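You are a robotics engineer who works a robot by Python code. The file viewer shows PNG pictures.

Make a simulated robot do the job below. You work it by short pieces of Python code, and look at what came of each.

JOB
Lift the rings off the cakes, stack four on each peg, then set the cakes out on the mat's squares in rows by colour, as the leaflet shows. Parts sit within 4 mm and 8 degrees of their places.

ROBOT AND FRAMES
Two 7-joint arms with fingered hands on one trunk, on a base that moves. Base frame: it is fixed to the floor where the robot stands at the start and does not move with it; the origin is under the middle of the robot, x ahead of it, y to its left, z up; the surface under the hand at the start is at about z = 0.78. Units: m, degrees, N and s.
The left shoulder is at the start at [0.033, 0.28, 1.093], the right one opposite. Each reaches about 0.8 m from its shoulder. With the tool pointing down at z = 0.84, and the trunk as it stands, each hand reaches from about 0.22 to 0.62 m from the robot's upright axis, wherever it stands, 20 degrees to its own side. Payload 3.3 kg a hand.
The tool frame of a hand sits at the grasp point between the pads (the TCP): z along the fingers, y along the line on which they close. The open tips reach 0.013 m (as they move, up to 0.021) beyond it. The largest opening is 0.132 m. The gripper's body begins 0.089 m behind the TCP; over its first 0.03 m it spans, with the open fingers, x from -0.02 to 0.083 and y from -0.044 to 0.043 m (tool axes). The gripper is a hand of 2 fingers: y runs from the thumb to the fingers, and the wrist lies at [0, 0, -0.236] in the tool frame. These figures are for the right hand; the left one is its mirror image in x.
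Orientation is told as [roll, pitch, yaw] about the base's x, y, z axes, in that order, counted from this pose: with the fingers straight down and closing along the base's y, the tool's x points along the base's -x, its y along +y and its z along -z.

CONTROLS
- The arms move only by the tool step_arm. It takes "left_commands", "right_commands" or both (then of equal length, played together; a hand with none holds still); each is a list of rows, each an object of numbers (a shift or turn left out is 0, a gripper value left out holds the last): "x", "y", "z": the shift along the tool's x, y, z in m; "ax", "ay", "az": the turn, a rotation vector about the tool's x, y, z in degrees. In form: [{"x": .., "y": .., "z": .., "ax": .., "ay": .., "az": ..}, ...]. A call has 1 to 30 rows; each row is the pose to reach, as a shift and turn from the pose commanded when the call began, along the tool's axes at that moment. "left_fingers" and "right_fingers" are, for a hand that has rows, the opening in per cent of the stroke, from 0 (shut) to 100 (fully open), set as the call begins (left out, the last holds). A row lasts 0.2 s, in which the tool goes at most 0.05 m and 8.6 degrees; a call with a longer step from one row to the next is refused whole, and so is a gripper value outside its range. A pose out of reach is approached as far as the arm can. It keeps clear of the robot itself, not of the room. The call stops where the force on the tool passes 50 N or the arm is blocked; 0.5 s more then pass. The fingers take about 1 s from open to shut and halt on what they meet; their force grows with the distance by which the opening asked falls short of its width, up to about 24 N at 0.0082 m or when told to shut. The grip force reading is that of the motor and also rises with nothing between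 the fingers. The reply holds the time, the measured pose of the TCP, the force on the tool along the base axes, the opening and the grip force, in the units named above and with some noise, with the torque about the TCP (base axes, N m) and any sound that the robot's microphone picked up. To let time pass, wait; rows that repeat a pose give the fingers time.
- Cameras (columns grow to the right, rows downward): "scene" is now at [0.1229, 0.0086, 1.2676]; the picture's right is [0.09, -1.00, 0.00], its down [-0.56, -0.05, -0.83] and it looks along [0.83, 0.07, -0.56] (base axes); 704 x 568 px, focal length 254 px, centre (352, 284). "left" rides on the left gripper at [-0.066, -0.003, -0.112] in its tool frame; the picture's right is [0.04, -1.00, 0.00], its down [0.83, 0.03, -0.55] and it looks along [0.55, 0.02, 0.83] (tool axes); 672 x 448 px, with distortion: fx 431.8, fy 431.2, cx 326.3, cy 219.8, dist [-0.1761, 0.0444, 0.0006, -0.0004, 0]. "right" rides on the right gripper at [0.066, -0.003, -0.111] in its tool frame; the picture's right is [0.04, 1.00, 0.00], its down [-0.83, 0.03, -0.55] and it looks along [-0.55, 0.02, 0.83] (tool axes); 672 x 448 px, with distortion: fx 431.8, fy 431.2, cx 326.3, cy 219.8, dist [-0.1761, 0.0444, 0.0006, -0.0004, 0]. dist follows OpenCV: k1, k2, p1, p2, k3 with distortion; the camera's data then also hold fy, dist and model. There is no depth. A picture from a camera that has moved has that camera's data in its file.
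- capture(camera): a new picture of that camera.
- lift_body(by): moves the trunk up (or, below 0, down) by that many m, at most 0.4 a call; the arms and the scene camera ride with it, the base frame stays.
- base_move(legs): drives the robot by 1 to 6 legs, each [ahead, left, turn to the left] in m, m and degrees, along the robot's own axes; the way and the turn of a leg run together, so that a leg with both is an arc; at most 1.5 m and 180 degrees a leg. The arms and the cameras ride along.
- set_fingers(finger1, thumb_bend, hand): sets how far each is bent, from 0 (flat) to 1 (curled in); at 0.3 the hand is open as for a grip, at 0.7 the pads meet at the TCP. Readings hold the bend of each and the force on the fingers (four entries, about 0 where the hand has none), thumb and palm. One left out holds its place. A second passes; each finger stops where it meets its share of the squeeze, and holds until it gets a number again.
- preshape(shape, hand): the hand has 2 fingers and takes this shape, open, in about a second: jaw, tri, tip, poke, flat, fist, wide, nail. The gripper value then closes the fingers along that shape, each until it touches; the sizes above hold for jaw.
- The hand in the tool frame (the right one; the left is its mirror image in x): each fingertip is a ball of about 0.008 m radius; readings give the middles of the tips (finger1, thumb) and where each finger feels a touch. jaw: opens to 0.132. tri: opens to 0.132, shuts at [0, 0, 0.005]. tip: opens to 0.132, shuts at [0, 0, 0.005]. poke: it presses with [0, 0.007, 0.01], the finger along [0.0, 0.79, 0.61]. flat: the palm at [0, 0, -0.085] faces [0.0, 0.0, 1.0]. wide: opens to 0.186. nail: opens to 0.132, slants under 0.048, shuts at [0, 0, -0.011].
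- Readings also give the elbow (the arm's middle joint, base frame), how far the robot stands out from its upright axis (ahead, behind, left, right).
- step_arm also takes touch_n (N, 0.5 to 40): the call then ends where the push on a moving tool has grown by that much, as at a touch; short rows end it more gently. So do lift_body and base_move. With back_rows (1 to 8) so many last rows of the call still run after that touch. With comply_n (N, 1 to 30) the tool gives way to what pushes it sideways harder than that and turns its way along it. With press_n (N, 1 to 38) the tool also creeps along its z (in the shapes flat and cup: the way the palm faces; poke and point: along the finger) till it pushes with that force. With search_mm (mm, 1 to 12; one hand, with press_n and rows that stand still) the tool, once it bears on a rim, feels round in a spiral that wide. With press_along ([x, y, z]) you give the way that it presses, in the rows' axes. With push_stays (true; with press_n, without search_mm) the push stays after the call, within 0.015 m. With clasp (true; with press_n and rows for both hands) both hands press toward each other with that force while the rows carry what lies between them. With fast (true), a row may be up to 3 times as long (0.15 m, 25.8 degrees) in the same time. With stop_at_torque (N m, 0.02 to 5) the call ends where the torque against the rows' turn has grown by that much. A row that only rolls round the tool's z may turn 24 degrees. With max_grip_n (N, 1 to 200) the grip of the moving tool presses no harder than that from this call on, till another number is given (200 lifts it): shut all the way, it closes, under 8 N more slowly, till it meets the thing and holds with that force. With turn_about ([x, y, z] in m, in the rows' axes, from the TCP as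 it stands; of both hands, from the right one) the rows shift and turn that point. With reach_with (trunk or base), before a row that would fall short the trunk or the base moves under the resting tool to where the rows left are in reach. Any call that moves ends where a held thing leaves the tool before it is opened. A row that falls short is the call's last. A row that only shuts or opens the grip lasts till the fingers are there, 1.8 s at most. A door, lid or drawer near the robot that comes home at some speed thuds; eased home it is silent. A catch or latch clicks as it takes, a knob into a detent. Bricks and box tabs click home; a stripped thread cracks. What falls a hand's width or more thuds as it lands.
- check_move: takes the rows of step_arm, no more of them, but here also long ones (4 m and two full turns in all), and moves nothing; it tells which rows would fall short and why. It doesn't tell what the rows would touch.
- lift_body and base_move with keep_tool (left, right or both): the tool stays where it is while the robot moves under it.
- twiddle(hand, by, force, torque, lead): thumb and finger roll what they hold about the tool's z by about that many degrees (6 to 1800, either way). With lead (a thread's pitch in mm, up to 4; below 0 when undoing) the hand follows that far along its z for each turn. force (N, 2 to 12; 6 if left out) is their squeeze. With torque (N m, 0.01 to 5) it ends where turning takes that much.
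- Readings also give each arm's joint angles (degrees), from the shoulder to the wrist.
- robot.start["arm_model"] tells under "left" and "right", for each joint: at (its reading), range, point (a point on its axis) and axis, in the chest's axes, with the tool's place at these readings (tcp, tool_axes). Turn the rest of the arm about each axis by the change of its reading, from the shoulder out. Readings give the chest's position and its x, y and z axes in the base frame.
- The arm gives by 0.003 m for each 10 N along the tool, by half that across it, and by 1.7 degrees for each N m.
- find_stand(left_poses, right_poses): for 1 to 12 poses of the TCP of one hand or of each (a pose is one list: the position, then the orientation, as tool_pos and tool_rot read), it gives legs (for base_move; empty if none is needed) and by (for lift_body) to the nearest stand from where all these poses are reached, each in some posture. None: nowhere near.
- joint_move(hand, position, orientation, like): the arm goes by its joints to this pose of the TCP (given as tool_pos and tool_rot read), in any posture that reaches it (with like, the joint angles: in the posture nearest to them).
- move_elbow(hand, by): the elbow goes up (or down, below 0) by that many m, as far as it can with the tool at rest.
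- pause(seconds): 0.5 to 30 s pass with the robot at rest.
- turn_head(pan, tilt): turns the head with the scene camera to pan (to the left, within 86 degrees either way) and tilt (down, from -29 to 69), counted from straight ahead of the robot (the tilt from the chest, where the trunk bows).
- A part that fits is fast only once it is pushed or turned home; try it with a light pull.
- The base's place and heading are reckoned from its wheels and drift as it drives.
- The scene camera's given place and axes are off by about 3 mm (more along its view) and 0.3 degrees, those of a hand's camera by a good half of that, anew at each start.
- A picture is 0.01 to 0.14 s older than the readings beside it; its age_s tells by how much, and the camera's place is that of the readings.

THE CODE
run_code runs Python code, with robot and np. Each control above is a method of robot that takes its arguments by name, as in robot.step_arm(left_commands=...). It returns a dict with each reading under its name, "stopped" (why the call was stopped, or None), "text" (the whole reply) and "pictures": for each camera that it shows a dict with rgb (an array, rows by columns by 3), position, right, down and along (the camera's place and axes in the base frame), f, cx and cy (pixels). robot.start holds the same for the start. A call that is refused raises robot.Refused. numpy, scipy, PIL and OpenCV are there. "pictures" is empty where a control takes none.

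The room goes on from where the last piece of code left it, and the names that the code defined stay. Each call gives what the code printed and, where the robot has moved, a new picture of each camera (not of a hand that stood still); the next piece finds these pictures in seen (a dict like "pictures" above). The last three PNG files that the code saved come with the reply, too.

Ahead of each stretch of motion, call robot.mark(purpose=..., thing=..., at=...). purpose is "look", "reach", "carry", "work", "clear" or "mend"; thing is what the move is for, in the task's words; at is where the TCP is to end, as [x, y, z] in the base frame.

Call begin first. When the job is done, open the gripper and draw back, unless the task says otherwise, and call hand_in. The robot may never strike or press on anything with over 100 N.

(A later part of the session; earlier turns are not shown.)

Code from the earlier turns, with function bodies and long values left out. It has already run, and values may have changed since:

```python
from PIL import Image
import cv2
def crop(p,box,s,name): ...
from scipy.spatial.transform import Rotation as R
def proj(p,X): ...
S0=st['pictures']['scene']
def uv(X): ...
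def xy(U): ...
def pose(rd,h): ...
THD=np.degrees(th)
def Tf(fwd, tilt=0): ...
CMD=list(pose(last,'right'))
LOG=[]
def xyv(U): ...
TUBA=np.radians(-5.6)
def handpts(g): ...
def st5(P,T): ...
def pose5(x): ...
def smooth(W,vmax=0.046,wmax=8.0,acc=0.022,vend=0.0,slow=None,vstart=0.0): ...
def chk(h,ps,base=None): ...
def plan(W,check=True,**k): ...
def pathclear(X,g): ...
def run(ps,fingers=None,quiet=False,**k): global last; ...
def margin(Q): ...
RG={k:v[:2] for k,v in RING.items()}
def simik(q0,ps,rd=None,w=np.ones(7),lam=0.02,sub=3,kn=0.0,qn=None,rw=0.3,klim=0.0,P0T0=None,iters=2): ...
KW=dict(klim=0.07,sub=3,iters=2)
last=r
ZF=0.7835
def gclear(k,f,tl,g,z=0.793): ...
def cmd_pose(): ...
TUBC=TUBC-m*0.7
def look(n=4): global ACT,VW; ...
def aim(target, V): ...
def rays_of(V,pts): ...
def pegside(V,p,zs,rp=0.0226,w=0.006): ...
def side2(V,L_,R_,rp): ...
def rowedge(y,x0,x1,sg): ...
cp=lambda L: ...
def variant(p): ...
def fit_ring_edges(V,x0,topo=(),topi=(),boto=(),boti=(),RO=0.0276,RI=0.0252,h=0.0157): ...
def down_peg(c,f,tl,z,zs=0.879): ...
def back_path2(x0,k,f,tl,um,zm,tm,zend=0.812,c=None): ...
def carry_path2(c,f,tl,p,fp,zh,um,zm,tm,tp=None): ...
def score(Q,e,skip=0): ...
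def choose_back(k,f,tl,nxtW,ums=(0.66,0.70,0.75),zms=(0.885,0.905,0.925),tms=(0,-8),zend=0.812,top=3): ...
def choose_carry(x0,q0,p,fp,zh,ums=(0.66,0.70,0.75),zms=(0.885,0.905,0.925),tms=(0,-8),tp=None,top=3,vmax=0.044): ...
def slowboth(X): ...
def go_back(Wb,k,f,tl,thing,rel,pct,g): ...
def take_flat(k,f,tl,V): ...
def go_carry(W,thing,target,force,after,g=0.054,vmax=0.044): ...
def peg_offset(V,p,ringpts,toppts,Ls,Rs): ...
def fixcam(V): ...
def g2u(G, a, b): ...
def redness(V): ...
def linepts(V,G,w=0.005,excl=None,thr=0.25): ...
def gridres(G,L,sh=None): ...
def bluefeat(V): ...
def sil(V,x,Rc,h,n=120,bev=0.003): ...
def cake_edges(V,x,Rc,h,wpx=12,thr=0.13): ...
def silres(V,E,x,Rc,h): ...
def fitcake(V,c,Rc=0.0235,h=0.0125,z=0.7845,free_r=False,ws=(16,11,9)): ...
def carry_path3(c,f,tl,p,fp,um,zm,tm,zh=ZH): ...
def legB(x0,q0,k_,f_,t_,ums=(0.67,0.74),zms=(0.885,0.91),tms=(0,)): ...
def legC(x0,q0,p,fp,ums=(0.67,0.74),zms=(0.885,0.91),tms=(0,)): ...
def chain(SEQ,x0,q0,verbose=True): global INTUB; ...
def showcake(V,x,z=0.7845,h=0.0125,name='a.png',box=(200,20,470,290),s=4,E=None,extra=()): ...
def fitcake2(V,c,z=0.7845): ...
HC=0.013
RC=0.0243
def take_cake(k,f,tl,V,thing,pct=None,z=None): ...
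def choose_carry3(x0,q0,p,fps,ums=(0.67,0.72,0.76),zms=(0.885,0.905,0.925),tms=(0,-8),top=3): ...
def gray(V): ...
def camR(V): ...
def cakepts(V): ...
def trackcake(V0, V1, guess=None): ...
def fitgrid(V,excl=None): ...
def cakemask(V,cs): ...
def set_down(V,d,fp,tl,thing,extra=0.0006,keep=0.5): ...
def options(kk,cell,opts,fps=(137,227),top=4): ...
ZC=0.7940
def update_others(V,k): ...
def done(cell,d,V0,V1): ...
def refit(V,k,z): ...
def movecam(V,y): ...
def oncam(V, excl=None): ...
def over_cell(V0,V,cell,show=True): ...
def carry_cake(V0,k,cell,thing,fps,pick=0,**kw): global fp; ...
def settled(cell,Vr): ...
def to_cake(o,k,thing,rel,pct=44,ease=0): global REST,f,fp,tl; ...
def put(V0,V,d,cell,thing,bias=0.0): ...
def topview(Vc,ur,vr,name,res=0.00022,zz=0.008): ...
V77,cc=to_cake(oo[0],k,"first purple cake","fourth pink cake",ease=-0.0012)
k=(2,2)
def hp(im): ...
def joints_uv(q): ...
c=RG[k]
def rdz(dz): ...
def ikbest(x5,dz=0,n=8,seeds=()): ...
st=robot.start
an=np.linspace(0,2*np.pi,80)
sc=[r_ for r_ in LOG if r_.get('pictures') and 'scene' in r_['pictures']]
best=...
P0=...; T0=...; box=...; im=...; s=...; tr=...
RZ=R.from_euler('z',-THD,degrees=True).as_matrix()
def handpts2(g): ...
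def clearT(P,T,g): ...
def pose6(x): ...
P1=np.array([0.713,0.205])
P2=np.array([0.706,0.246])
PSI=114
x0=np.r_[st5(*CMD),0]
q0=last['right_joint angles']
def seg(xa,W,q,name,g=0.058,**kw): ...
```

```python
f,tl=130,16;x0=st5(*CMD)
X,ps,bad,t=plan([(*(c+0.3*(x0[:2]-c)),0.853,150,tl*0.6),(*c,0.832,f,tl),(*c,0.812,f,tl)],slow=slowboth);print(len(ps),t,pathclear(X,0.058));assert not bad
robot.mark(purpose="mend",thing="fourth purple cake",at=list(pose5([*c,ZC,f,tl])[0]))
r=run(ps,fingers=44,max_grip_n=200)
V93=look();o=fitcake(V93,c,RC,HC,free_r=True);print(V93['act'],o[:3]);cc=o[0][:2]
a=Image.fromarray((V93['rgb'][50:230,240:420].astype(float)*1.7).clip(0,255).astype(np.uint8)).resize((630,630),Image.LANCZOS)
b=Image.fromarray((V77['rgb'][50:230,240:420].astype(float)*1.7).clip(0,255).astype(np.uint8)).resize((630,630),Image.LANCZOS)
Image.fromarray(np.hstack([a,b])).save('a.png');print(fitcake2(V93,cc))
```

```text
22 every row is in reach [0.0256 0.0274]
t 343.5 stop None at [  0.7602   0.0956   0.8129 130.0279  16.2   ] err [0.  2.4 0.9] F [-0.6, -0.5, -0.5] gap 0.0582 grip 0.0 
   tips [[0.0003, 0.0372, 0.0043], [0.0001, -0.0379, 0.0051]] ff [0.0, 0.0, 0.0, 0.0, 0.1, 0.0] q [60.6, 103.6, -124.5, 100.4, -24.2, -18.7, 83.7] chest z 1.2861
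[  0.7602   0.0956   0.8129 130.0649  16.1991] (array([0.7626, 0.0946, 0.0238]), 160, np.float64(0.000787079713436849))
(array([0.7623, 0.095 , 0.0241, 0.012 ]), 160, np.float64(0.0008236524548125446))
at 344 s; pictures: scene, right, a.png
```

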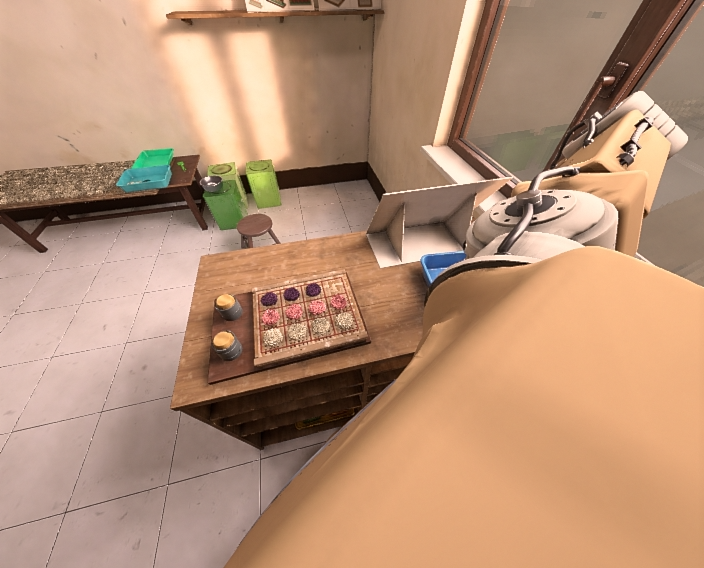

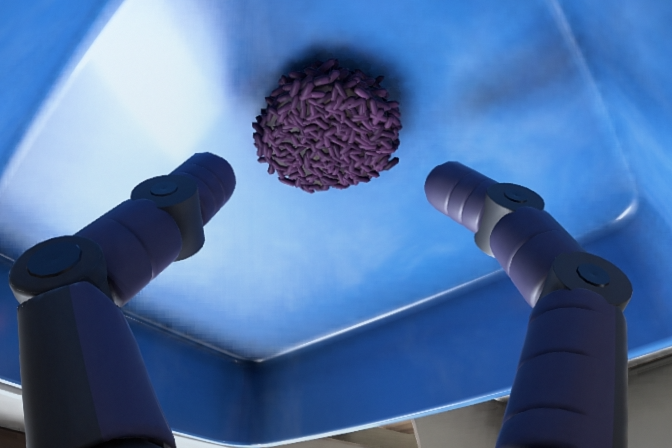

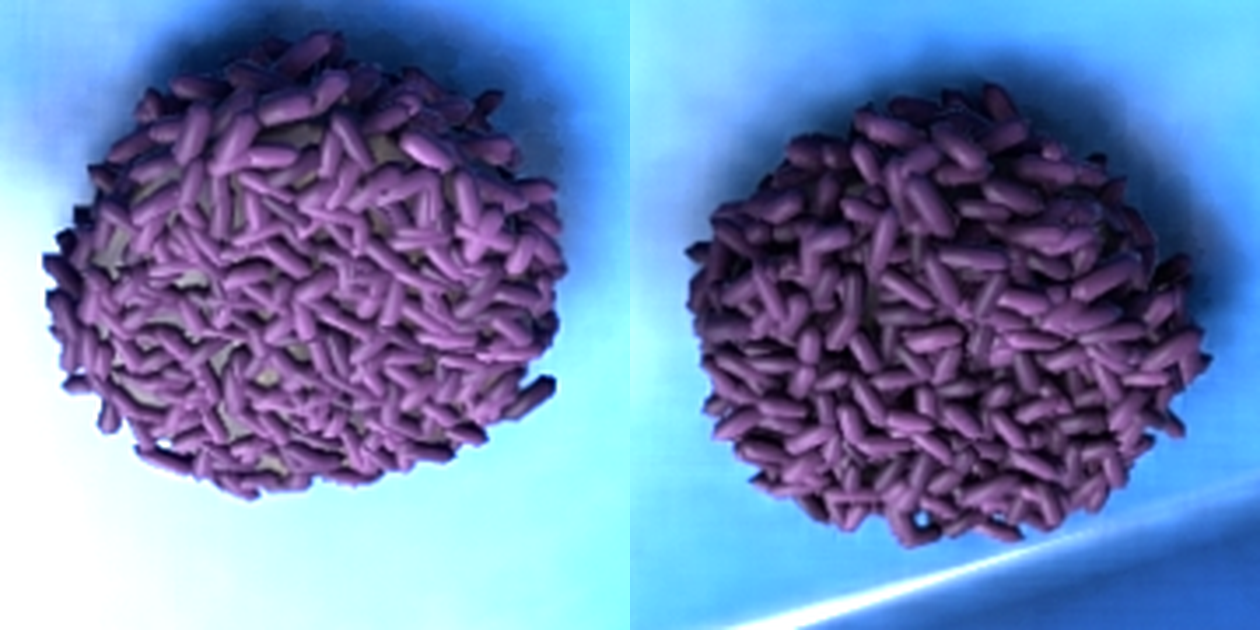

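```python
def take_low(c,f,tl,V,z=0.7930):
    x0=st5(*CMD);cm=aim(c,V);dz=-0.6*(V['act'][2]-x0[2])
    X,ps,bad,t=plan([(*cm,min(0.803,x0[2]-0.002),f,tl),(*cm,z+dz,f,tl)],vmax=0.007);assert not bad,t
    robot.mark(purpose="mend",thing="fourth purple cake",at=list(ps[-1][0]))
    run(ps);V=look();o=fitcake(V,c,RC,HC,z=V['act'][2]-0.0097,free_r=True);d=(o[0][:2]-V['act'][:2])*1000
    fw=np.array([np.cos(np.radians(f)),np.sin(np.radians(f))]);print(o[:3],'fwd %.1f left %.1f ball z %.4f'%(d@fw,d@[-fw[1],fw[0]],V['act'][2]))
    V['cake']=np.r_[o[0][:2],V['act'][2]-0.0097];V['R']=o[0][2];showcake(V,o[0],z=V['cake'][2],h=HC,E=o[3]);return V
c=np.array([0.7622,0.0951]);RG[k]=c
V94=take_low(c,f,tl,V93)
```

```text
t 344.6 stop None at [  0.7611   0.0957   0.7934 130.0558  16.2002] err [-1.   1.8  0.9] F [-0.2, -0.9, 2.4] gap 0.0585 grip 0.0 
   tips [[0.0005, 0.0382, 0.0056], [0.0001, -0.0379, 0.0051]] ff [2.6, 0.0, 0.1, 0.1, 0.0, 0.1] q [59.3, 99.2, -129.4, 97.2, -18.2, -18.2, 85.6] chest z 1.2861
(array([0.76  , 0.0951, 0.0241]), 156, np.float64(0.0008113873864349798)) fwd 0.3 left 1.2 ball z 0.7934
at 345 s; pictures: scene, right, a.png
```

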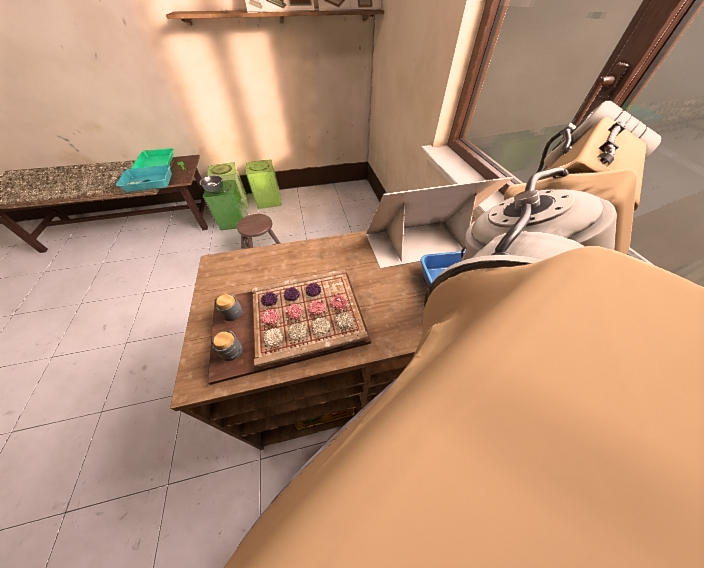

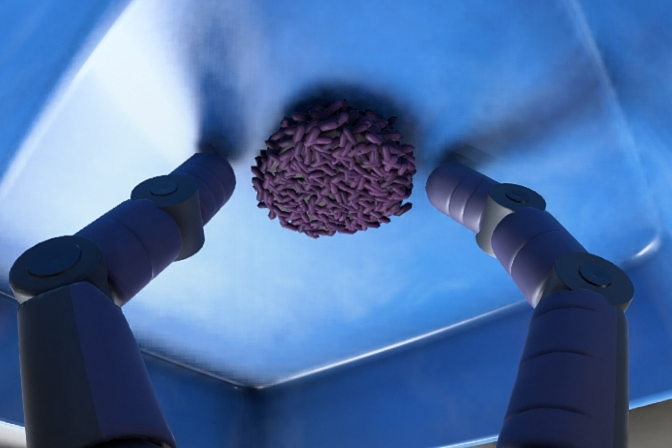

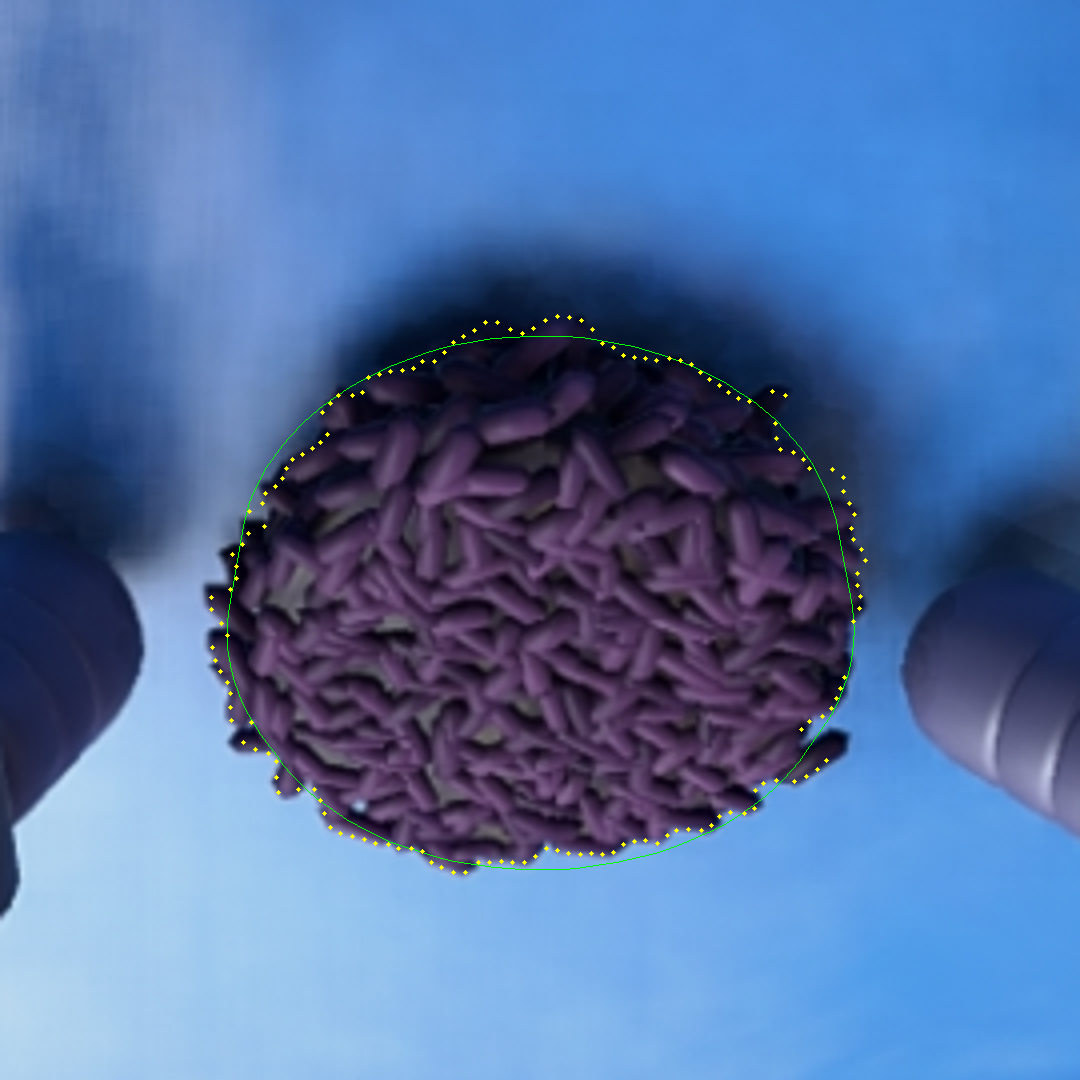

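```python
x0=st5(*CMD);C0=list(CMD);up=pose5(x0+[0,0,0.0006,0,0]);cx=x0[:2]
X,ps,bad,t=plan([(*cx,0.801,f,tl),(*((cx+P1)/2),0.808,122,tl),(*P1,0.802,PSI,tl),(*P1,0.7942,PSI,tl)],slow=lambda X:0.004+np.maximum(X[:,2]-0.796,0)*2.2,vmax=0.025);print(len(ps),t);assert not bad
robot.mark(purpose="mend",thing="fourth purple cake",at=list(ps[-1][0]))
r=run([up]*5+ps,fingers=0,max_grip_n=4)
V95=look();cq,n_,x_,fr,N=trackcake(V94,V95);print(cq,((cq-V95['act'][:3])*1000).round(1),(x_[:3]*1000).round(1),fr,np.degrees(np.arccos(n_[2])))
```

```text
8 every row is in reach
t 347.5 stop stopped in row 12 (right hand): the held thing left the tool; the commanded pose is now the measured one at [  0.7288   0.1684   0.8086 119.5193  15.6004] err [ 15.8 -36.5  14.4] F [-0.1, 0.2, -0.4] gap 0.0232 grip 0.0 
   tips [[-0.0006, 0.019, 0.0048], [-0.0002, -0.0192, 0.0039]] ff [0.0, 0.0, 0.0, 0.0, 0.0, 0.0] q [56.9, 97.5, -127.4, 78.5, -20.5, -0.7, 91.5] chest z 1.289
   NOTE ['stopped in row 12 (right hand): the held thing left the tool; the commanded pose is now the measured one']
[0.7383 0.153  0.7829] [  9.6 -15.5 -25.7] [ 10.6 -15.  -16. ] 0.9125 0.12698481521188704
at 348 s; pictures: scene, right
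```

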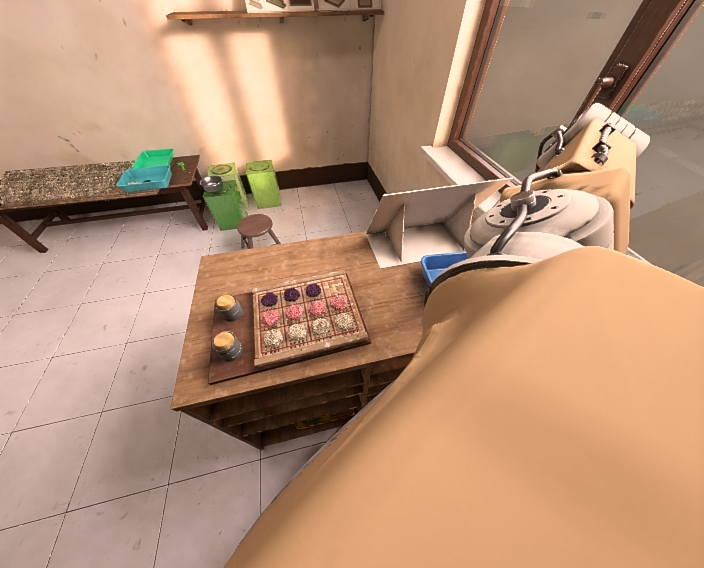

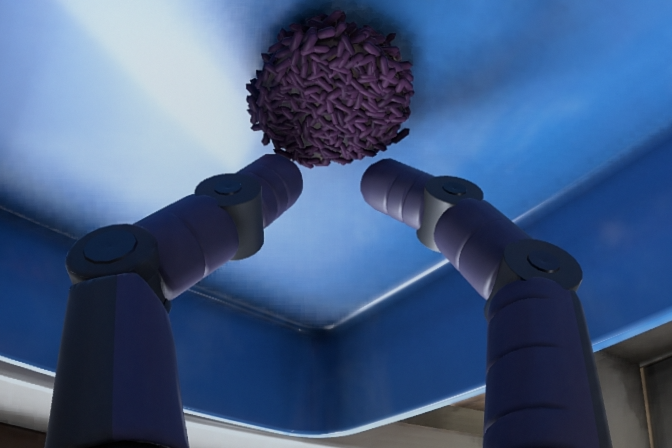

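```python
CMD[:]=cmd_pose();print(st5(*CMD))
ray_=cq+[0,0,0.008]-uv(V95['position']);c=(cq+ray_*(0.7838-cq[2])/ray_[2])[:2];print(c);RG[k]=c
for ps_ in (95,105,112,118,124):
    print(ps_,[(t_,[float(a) for a in clearT(*pose6([*c,0.793,ps_,t_,-180]),0.058)]) for t_ in (54,57,60,63)])
for P2_ in ((0.715,0.21),(0.725,0.22),(0.71,0.23)):
    print(P2_,[(ps_,t_,[float(a) for a in clearT(*pose6([*P2_,0.8085,ps_,t_,0]),0.058)]) for ps_ in (108,116) for t_ in (58,62)])
```

```text
[  0.7295   0.1675   0.8076 119.4013  15.8213]
[0.7386 0.1524]
95 [(54, [16.2, 11.3]), (57, [8.2, 10.4]), (60, [0.1, 9.5]), (63, [-7.7, 8.6])]
105 [(54, [20.0, 11.3]), (57, [12.1, 10.4]), (60, [4.4, 9.5]), (63, [-4.3, 8.6])]
112 [(54, [24.3, 11.3]), (57, [16.2, 10.4]), (60, [7.3, 9.5]), (63, [-1.6, 8.6])]
118 [(54, [18.2, 11.3]), (57, [16.2, 10.4]), (60, [11.6, 9.5]), (63, [3.0, 8.6])]
124 [(54, [11.5, 11.3]), (57, [9.1, 10.4]), (60, [6.4, 9.5]), (63, [0.6, 8.6])]
(0.715, 0.21) [(108, 58, [29.9, 16.3]), (108, 62, [30.1, 5.7]), (116, 58, [34.6, 16.3]), (116, 62, [33.4, 5.7])]
(0.725, 0.22) [(108, 58, [38.8, 16.3]), (108, 62, [32.6, 5.7]), (116, 58, [26.5, 16.3]), (116, 62, [24.7, 5.7])]
(0.71, 0.23) [(108, 58, [22.9, 16.3]), (108, 62, [23.3, 5.7]), (116, 58, [27.6, 16.3]), (116, 62, [28.1, 5.7])]
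at 348 s; pictures: scene
```

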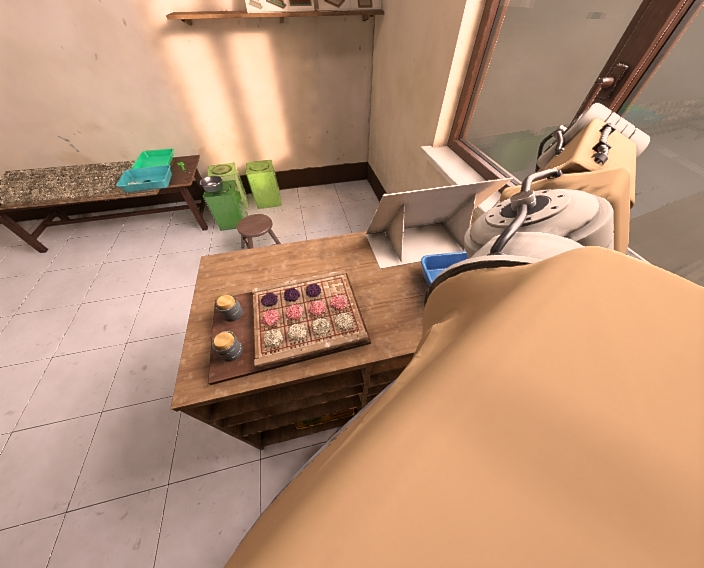

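```python
PSI=117;P2=np.array([0.716,0.205])
def rollrows(xa,rho,n=10):
    s_=np.array([0.04,0.12,0.24,0.37,0.5,0.63,0.76,0.88,0.96,1.0]);return [np.r_[xa[:5],xa[5]+(rho-xa[5])*a] for a in s_]
def lin(xa,W,**kw):
    X=smooth([list(xa[:5])]+[list(w) for w in W],**kw);return list(np.c_[X,np.full(len(X),xa[5])])
def show(name,X,q,g=0.058):
    ps=[pose6(x) for x in X];Q,e=simik(q,ps,**KW)
    print(name,len(X),Q[-1].round(),'m',margin(Q).min().round(),'jump',np.abs(np.diff(np.r_[[q],Q],axis=0)).max().round(),'e',e.max().round(4),'clear',np.min([clearT(*p_,g) for p_ in ps],0),'elbow',joints_uv(Q[-1])[3].round(2),'j5',joints_uv(Q[-1])[4].round(2));return ps,Q[-1]
x0=np.r_[st5(*CMD),0];q0=last['right_joint angles']
XA=lin(x0,[(*x0[:2],0.822,PSI+1,20),(*(c+[-0.004,0.006]),0.85,PSI,38)]);XA+=rollrows(XA[-1],-180);XA+=lin(XA[-1],[(*c,0.832,PSI,56),(*c,0.812,PSI,60)],vmax=0.02)
psA,q=show('A',XA,q0)
XB=lin(XA[-1],[(*c,0.793,PSI,60)],vmax=0.007);psB,q=show('B',XB,q)
XC=lin(XB[-1],[(*c,0.81,PSI,60),(*((c+P2)/2),0.85,PSI,59)],vmax=0.02);XC+=rollrows(XC[-1],0);XC+=lin(XC[-1],[(*P2,0.83,PSI,59),(*P2,0.8085,PSI,59)],vmax=0.015);psC,q=show('C',XC,q,0.045)
XD=lin(XC[-1],[(*(P2+[0.005,-0.01]),0.815,PSI,20),(*(P2+[0.005,-0.01]),0.793,PSI,20)]);psD,q=show('D',XD,q)
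print(chk('right',psA));print(chk('right',psA[1::2]+psB[-1:]+psC[1::2]+psD[-1:]))
```

```text
A 19 [  31.   68. -103.   82.  -65.  -62.  -36.] m 19.0 jump 23.0 e 0.0001 clear [19.1 28.5] elbow [ 0.83 -0.01  1.17] j5 [ 0.79 -0.07  0.98]
B 3 [  29.   65. -103.   77.  -60.  -60.  -39.] m 21.0 jump 2.0 e 0.0 clear [10.7  9.5] elbow [ 0.83 -0.02  1.16] j5 [ 0.8  -0.07  0.96]
C 19 [ 11.  75. -83.  76. -39. -58. 116.] m 18.0 jump 23.0 e 0.0001 clear [ 6.6 14. ] elbow [0.85 0.03 1.19] j5 [0.79 0.01 1.  ]
D 8 [  8.  90. -88.  72. -13.  -1. 101.] m 47.0 jump 12.0 e 0.0 clear [32.1 18.3] elbow [0.85 0.05 1.26] j5 [0.77 0.1  1.09]
([], 'every row is in reach')
([], 'every row is in reach')
at 348 s; pictures: scene
```

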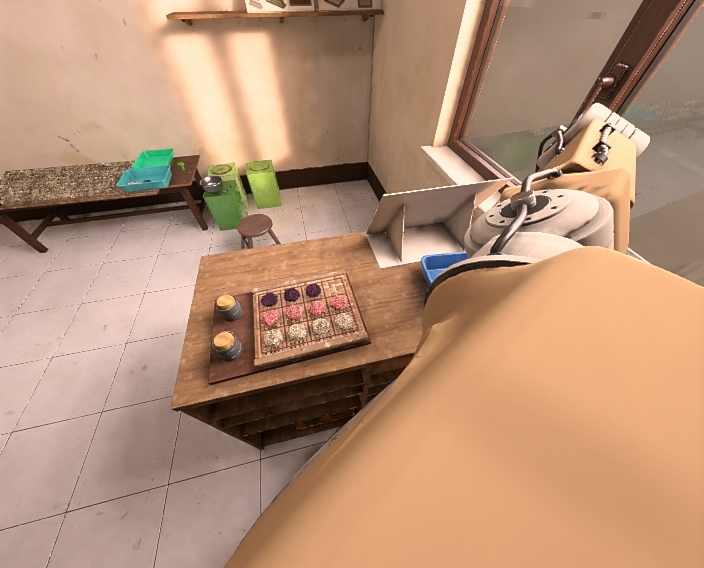

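```python
robot.mark(purpose="mend",thing="fourth purple cake",at=list(psB[-1][0]))
r=run(psA,fingers=44)
f,tl=PSI+180,-60
V96=look();o=fitcake(V96,c,RC,0.012,z=0.7838,free_r=True);print(V96['act'],o[:3]);cc=o[0][:2];showcake(V96,o[0],z=0.7838,h=0.012,E=o[3],box=(200,60,470,330))
```

```text
t 352.1 stop None at [  0.7377   0.1527   0.8124 297.2593 -59.8004] err [-0.9  0.2  0.4] F [-0.7, 0.3, 0.5] gap 0.0571 grip 0.0 
   tips [[0.0009, 0.0367, 0.0047], [-0.0007, -0.0365, 0.004]] ff [0.1, 0.1, 0.1, 0.0, 0.0, 0.0] q [32.9, 68.6, -106.9, 83.5, -63.5, -61.4, -34.3] chest z 1.289
[  0.7377   0.1527   0.8124 297.3239 -59.8842] (array([0.7414, 0.1491, 0.0242]), 160, np.float64(0.000759496290050915))
at 352 s; pictures: scene, right, a.png
```

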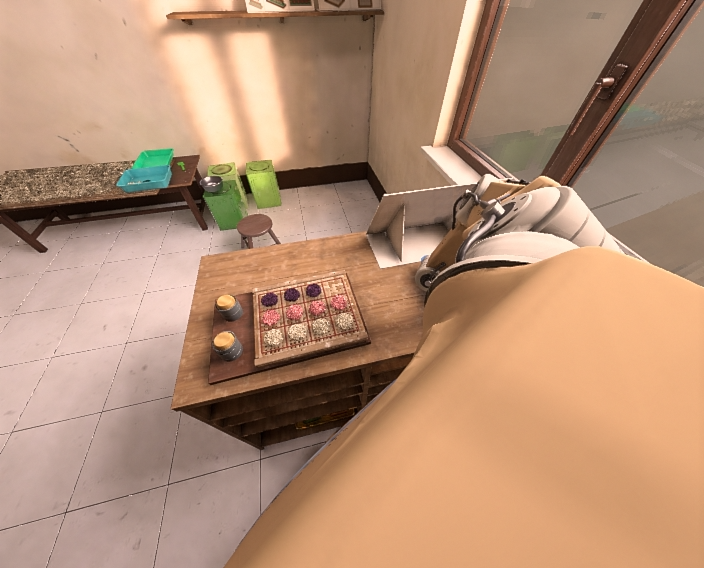

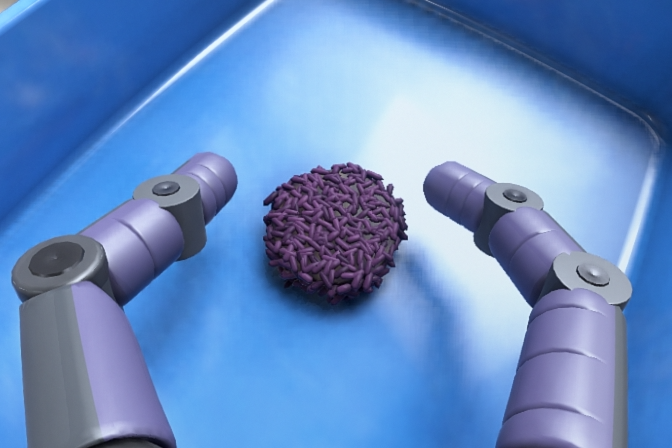

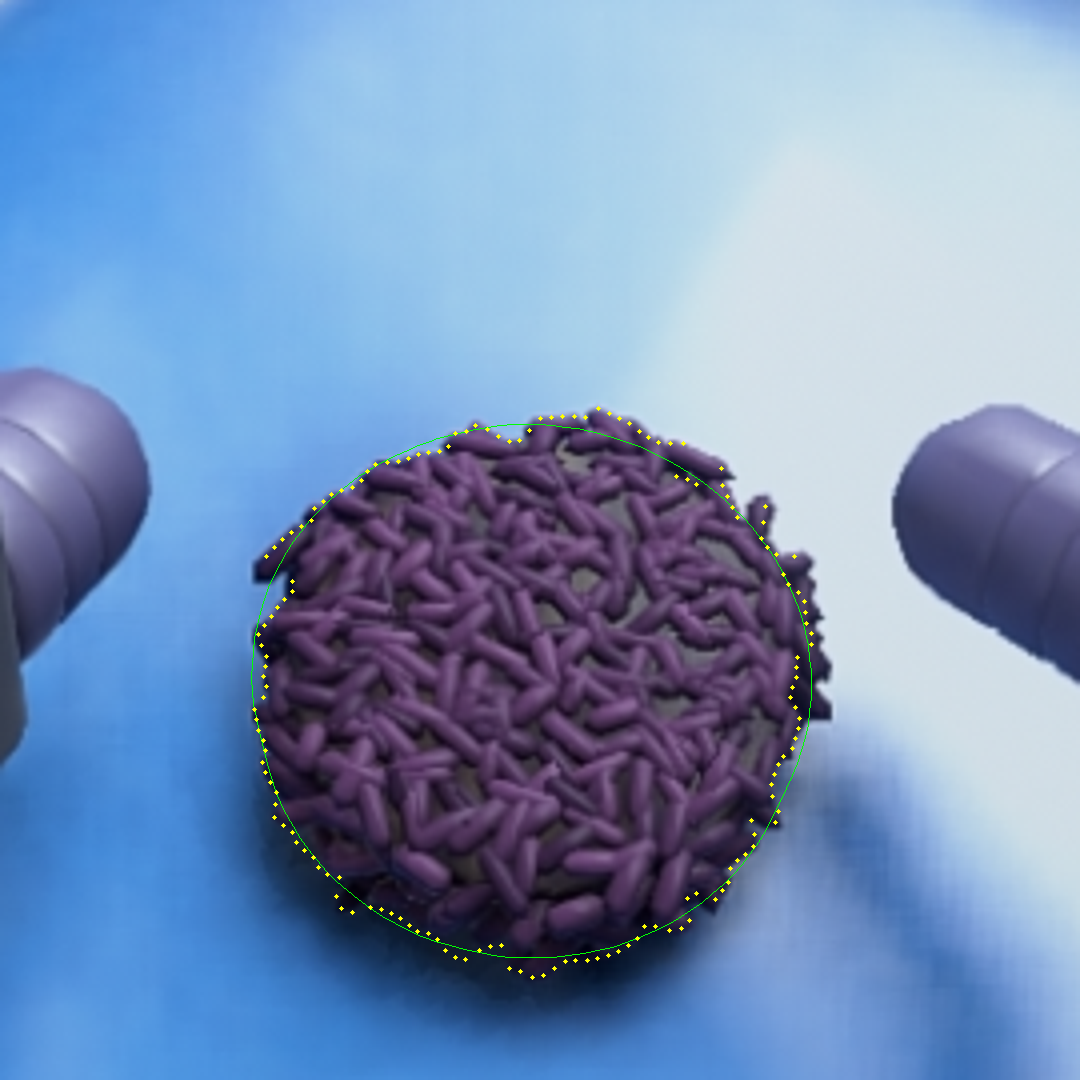

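```python
c=np.array([0.7412,0.1494]);RG[k]=c;print(clearT(*pose5([*c,0.7925,f,tl]),0.057))
x0=st5(*CMD);cm=aim(c,V96)
X,ps,bad,t=plan([(*cm,0.803,f,tl),(*cm,0.7922,f,tl)],slow=lambda X:0.002+(X[:,2]-0.7922)*0.5,vmax=0.006);assert not bad;print(len(ps))
robot.mark(purpose="mend",thing="fourth purple cake",at=list(ps[-1][0]))
r=run(ps,touch_n=4.5)
if r['stopped']: CMD[:]=cmd_pose()
V97=look();o=fitcake(V97,c,RC,0.012,z=V97['act'][2]-0.0095,free_r=True);d=(o[0][:2]-V97['act'][:2])*1000
fw=np.array([np.cos(np.radians(f)),np.sin(np.radians(f))]);print(o[:3],'fwd %.1f left %.1f ball z %.4f'%(d@fw,d@[-fw[1],fw[0]],V97['act'][2]))
P,T=pose(last,'right');tips=[uv(P+T@np.array(a)) for a in last['right_fingertips']]
an=np.linspace(0,2*np.pi,40);ex=[(np.array(tips),(255,0,0))]+[(tp_+0.008*(np.outer(np.cos(an),uv(V97['right']))+np.outer(np.sin(an),uv(V97['down']))),(255,0,0)) for tp_ in tips]
showcake(V97,o[0],z=V97['act'][2]-0.0095,h=0.012,E=o[3],box=(160,70,500,310),s=3.5,extra=ex)
```

```text
(np.float64(8.8), np.float64(9.0))
5
t 353.6 stop None at [  0.7416   0.1492   0.7929 297.1729 -59.8002] err [-0.1 -0.1  0.7] F [-1.3, -0.5, -0.4] gap 0.0571 grip 0.0 
   tips [[0.0009, 0.0367, 0.0047], [-0.0007, -0.0365, 0.004]] ff [0.1, 0.0, 0.0, 0.0, 0.0, 0.1] q [31.0, 64.7, -107.3, 78.5, -60.7, -60.1, -35.2] chest z 1.289
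(array([0.7412, 0.1499, 0.0245]), 151, np.float64(0.0007883054549922732)) fwd -0.8 left 0.0 ball z 0.7929
at 354 s; pictures: scene, right, a.png
```

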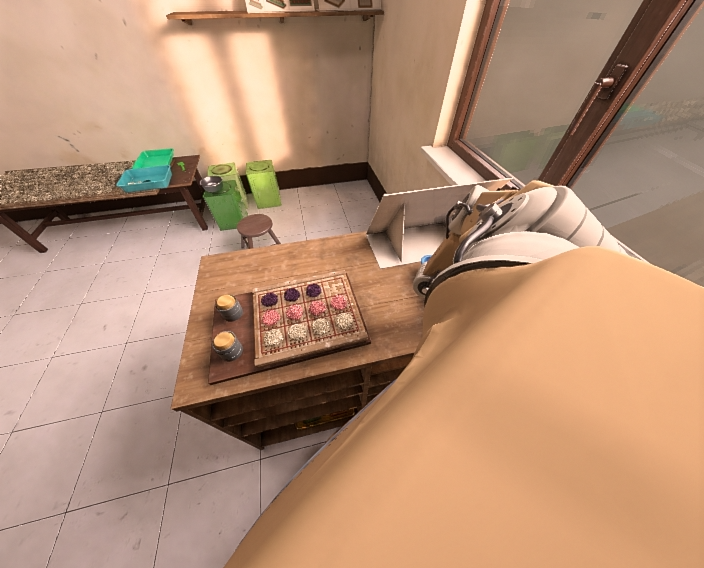

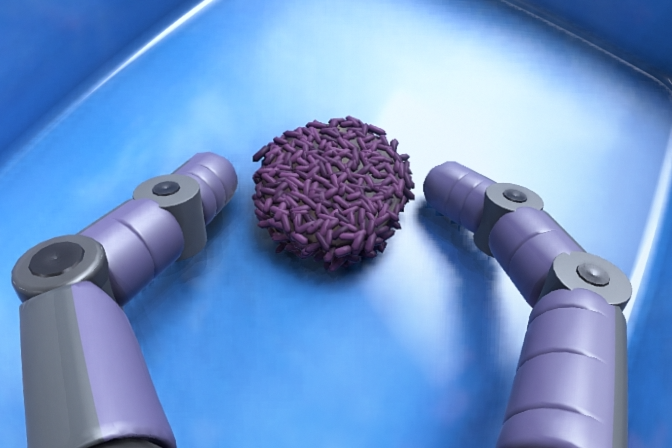

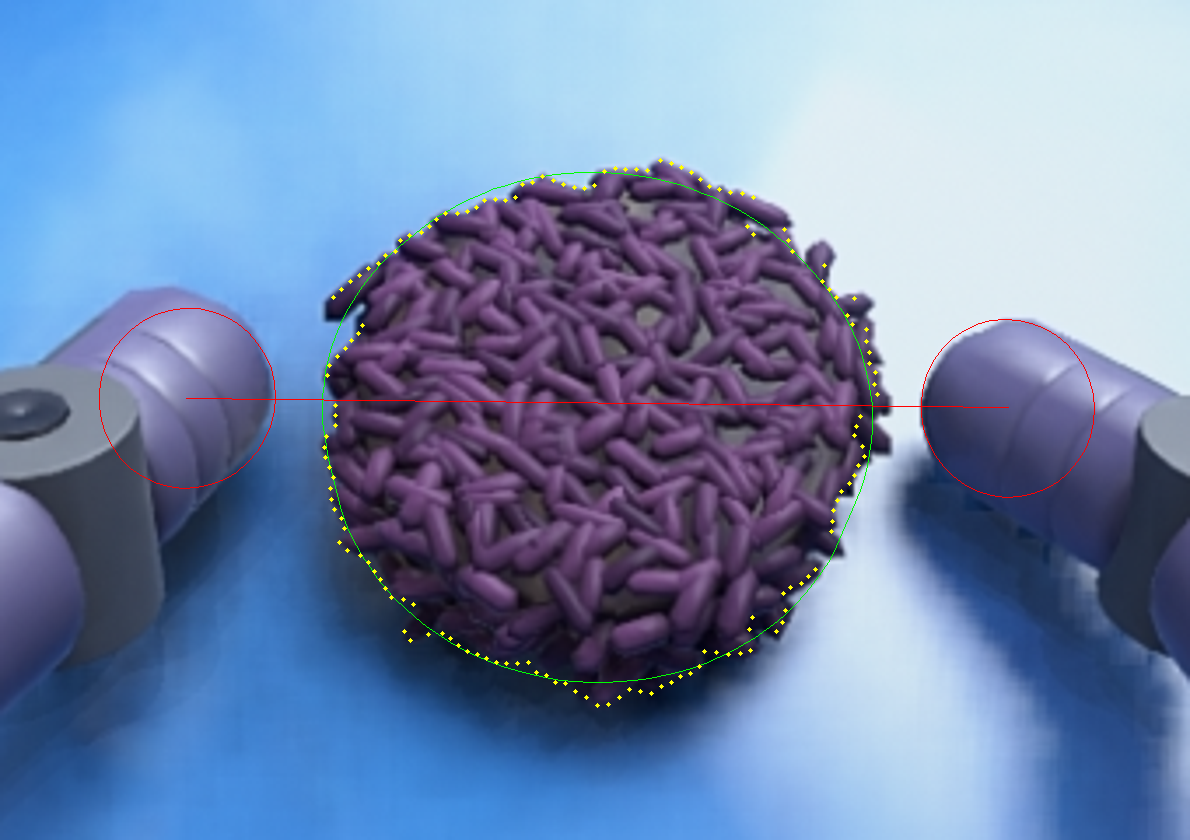

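```python
dn=CMD[1].T@np.array([0,0,-1.])
robot.mark(purpose="mend",thing="fourth purple cake",at=list(CMD[0]+[0,0,-0.001]))
r=run([tuple(CMD)]*3,press_n=2,press_along=[float(a) for a in dn])
CMD[:]=cmd_pose();print(st5(*CMD))
V98=look();print(V98['act']);crop(V98,(160,70,500,310),3.5,'a.png')
```

```text
t 354.5 stop None at [  0.7405   0.1491   0.7922 297.0865 -59.9   ] err [-1.1 -0.2  0. ] F [0.7, 0.1, 2.5] gap 0.0572 grip 0.1 
   tips [[0.0009, 0.0367, 0.0047], [-0.0007, -0.0365, 0.004]] ff [1.5, 0.1, 0.1, 0.0, 0.3, 0.0] q [30.9, 64.4, -107.4, 78.0, -60.4, -60.0, -35.5] chest z 1.289
[  0.7408   0.1504   0.7903 296.9857 -59.9782]
[  0.7405   0.1491   0.7922 297.1876 -59.9962]
at 354 s; pictures: scene, a.png
```

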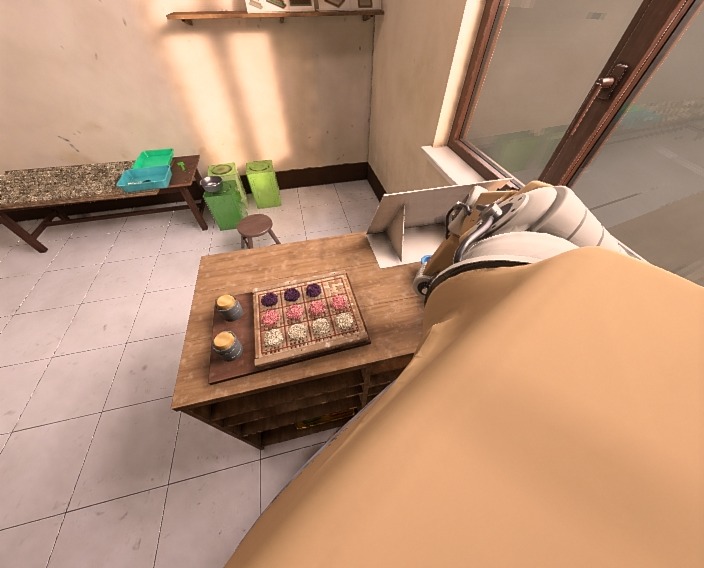

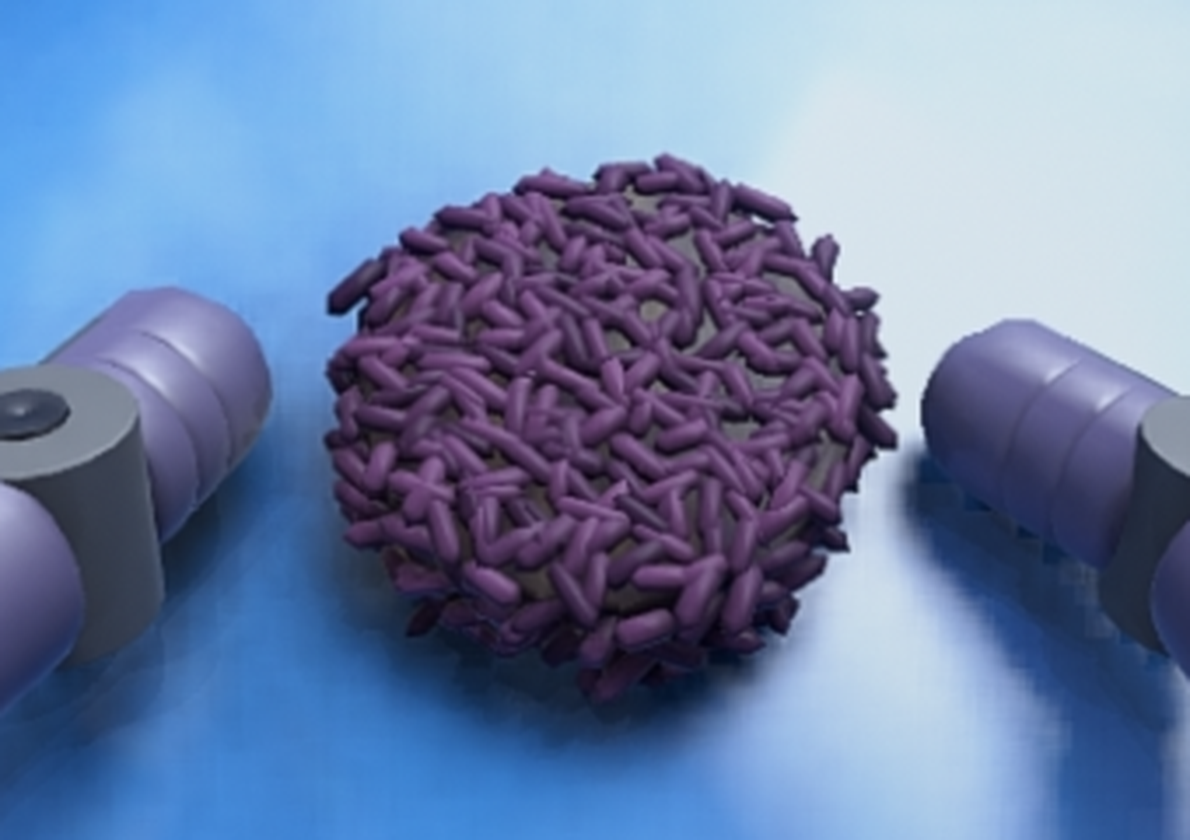

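```python
o=fitcake(V98,c,RC,0.012,z=V98['act'][2]-0.009,free_r=True);V98['cake']=np.r_[o[0][:2],V98['act'][2]-0.009];V98['R']=o[0][2]
C0=list(CMD)
robot.mark(purpose="mend",thing="fourth purple cake",at=list(CMD[0]))
r=run([tuple(CMD)],fingers=0,max_grip_n=4);CMD[:]=C0
V99=look();cq,n_,x_,fr,N=trackcake(V98,V99);print(((cq-V99['act'][:3])*1000).round(1),(x_[:3]*1000).round(1),fr,np.degrees(np.arccos(n_[2])));crop(V99,(160,70,500,310),3.5,'a.png');print(last['text'])
```

```text
t 355.2 stop None at [  0.7404   0.1489   0.7923 297.173  -59.9002] err [-0.4 -1.5  2. ] F [-0.5, -0.3, 2.6] gap 0.0435 grip 2.0 
   tips [[0.0, 0.031, 0.0054], [-0.0001, -0.0304, 0.0048]] ff [2.4, 0.0, 0.0, 0.1, 2.4, 0.0] q [31.0, 64.4, -107.4, 78.0, -60.4, -60.0, -35.5] chest z 1.289
[-0.1  1.5 -9. ] [0.1 0.1 0. ] 1.0 0.1242816008867904
time_s: 355.2
left_tool_pos: [1.1429, -0.6039, 1.2637]
left_tool_rot: [-0.1, 0.1, -132.0]
left_contact_force: [-1.0, 0.9, 0.0]
left_mean force: [-0.1, 0.12, -0.36]
left_ft_torque: [0.0, 0.02, 0.01]
left_finger_gap: 0.1319
left_gripper_force: 0.0
left_shape: jaw
left_bend: [0.3, 0.3]
left_finger forces: [0.0, 0.1, 0.0, 0.1, 0.1, 0.0]
left_fingertips: [[-0.0007, 0.074, 0.0057], [0.0002, -0.0745, 0.0054]]
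left_joint angles: [151.0, 4.3, -128.4, 82.5, -71.9, 63.4, -113.1]
left_elbow: [1.3688, -0.5409, 1.5364]
right_tool_pos: [0.7204, 0.2307, 0.7948]
right_tool_rot: [-0.2, 59.9, -56.3]
right_contact_force: [-0.5, -0.3, 2.6]
right_mean force: [0.02, 0.32, 2.87]
right_ft_torque: [-0.01, 0.03, 0.01]
right_finger_gap: 0.0435
right_gripper_force: 2.0
right_shape: jaw
right_bend: [0.56, 0.57]
right_finger forces: [2.4, 0.0, 0.0, 0.1, 2.4, 0.0]
right_fingertips: [[0.0, 0.031, 0.0054], [-0.0001, -0.0304, 0.0048]]
right_touch: [[-0.0034, 0.0292, 0.0117], [-0.0032, -0.0287, 0.0107]]
right_joint angles: [31.0, 64.4, -107.4, 78.0, -60.4, -60.0, -35.5]
right_elbow: [0.8266, 0.0664, 1.1582]
right joints allow a turn about the tool's z of: [360.0, -150.0]
trunk travel left (down, up): [-0.571, 0.19]
robot x, y, heading: [1.2814, -0.2191, -131.9]
stands out: [0.469, 0.301, 0.347, 0.743]
chest position: [1.2759, -0.2203, 1.289]
chest axes: [[-0.6686, -0.7435, -0.0101], [0.7436, -0.6687, 0.0016], [-0.0079, -0.0064, 0.9999]]
head pan, tilt: [-54.9, 50.0]
at 355 s; pictures: scene, right, a.png
```

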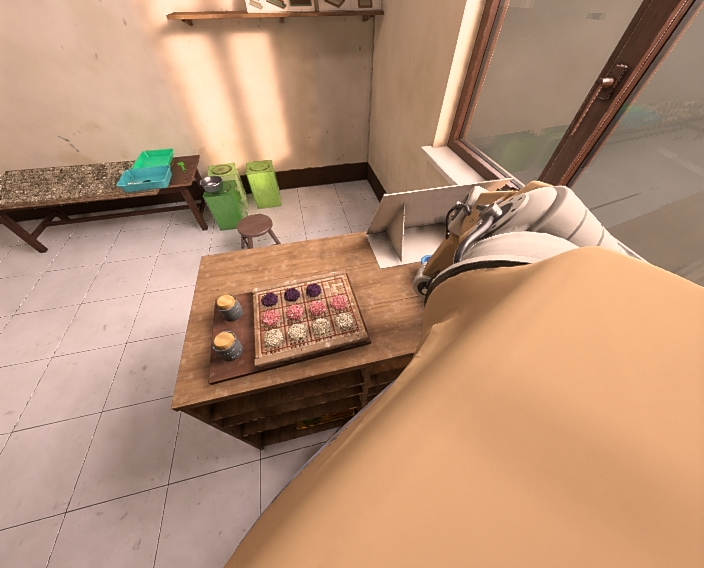

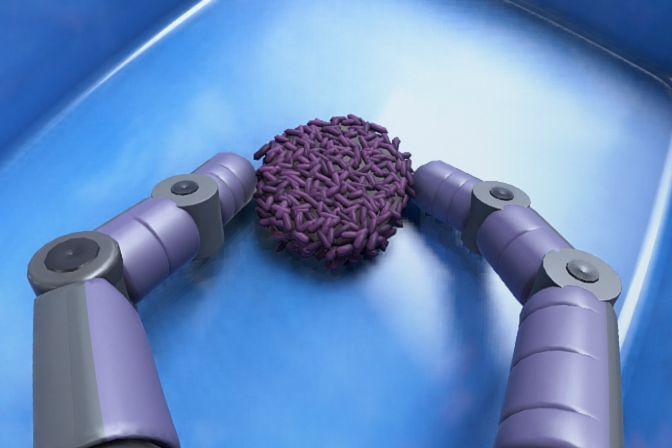

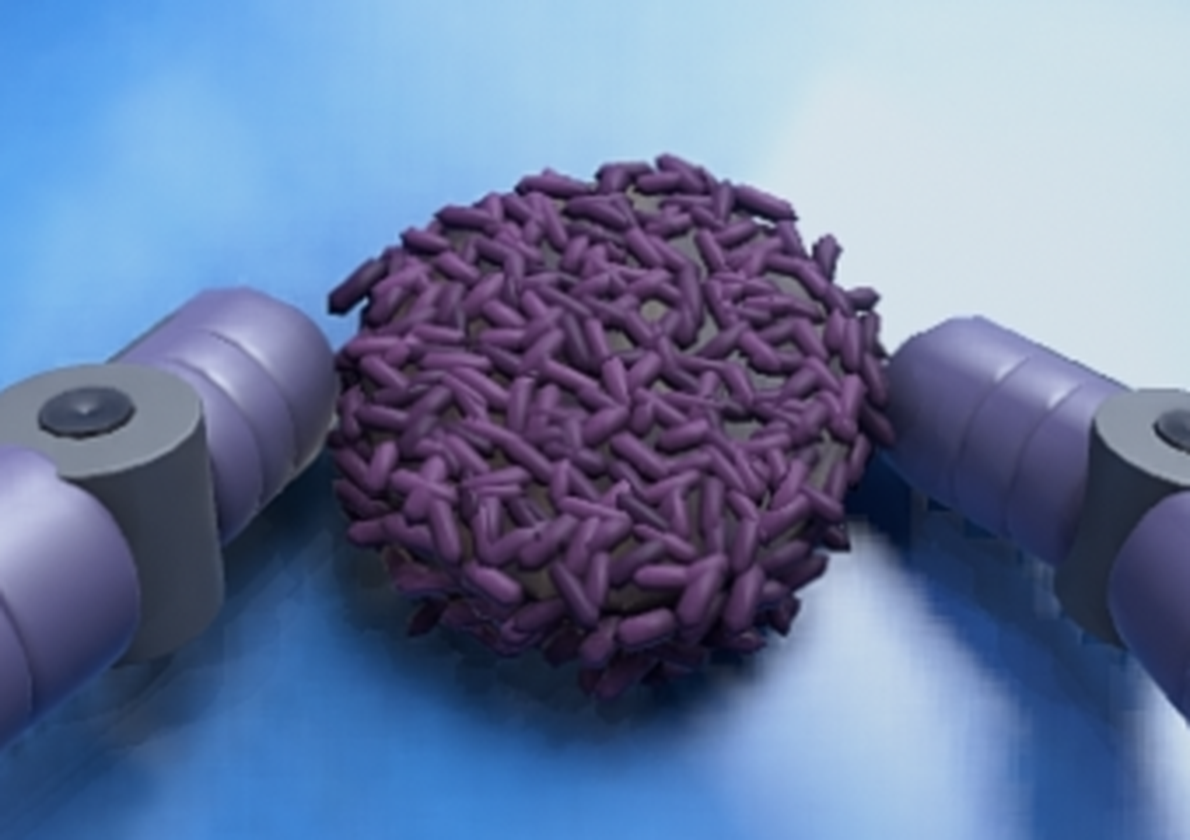

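```python
P2=np.array([0.714,0.21]);x0=st5(*CMD);cx=x0[:2]
X,ps,bad,t=plan([(*cx,0.812,f,tl),(*(cx*0.4+P2*0.6),0.848,f,-59.5),(*P2,0.856,f,-59)],slow=lambda X:0.003+np.maximum(X[:,2]-0.795,0)*0.7,vmax=0.02);assert not bad
XR=rollrows(np.r_[*P2,0.856,PSI,59,-180],0);print(len(ps),np.min([clearT(*p_,0.045) for p_ in ps],0),np.min([clearT(*pose6(x),0.045) for x in XR],0))
robot.mark(purpose="mend",thing="fourth purple cake",at=list(ps[-1][0]))
r=run([tuple(CMD)]*2+ps);print(last.get('right_touch'))
V100=look();cq,n_,x_,fr,N=trackcake(V98,V100);print(((cq-V100['act'][:3])*1000).round(1),(x_[:3]*1000).round(1),fr,n_.round(3));crop(V100,(160,70,500,310),3.5,'a.png')
```

```text
9 [9.8 9.5] [22.1 33.3]
t 358.1 stop None at [  0.7115   0.2094   0.8562 297.0855 -58.8   ] err [-2.5 -0.6  0.2] F [-0.6, 0.1, 0.3] gap 0.0434 grip 4.0 
   tips [[-0.0002, 0.0306, 0.0049], [0.0002, -0.0295, 0.0035]] ff [3.7, 0.0, 0.0, 0.0, 3.7, 0.0] q [36.6, 83.9, -110.2, 87.8, -44.1, -57.4, -56.5] chest z 1.289
[[-0.0005, 0.0244, 0.005], [-0.0001, -0.0219, 0.0057]]
[ 0.3  0.9 -8.9] [ 0.4 -0.3  0.1] 1.0 [-0.01   0.017  1.   ]
at 358 s; pictures: scene, right, a.png
```

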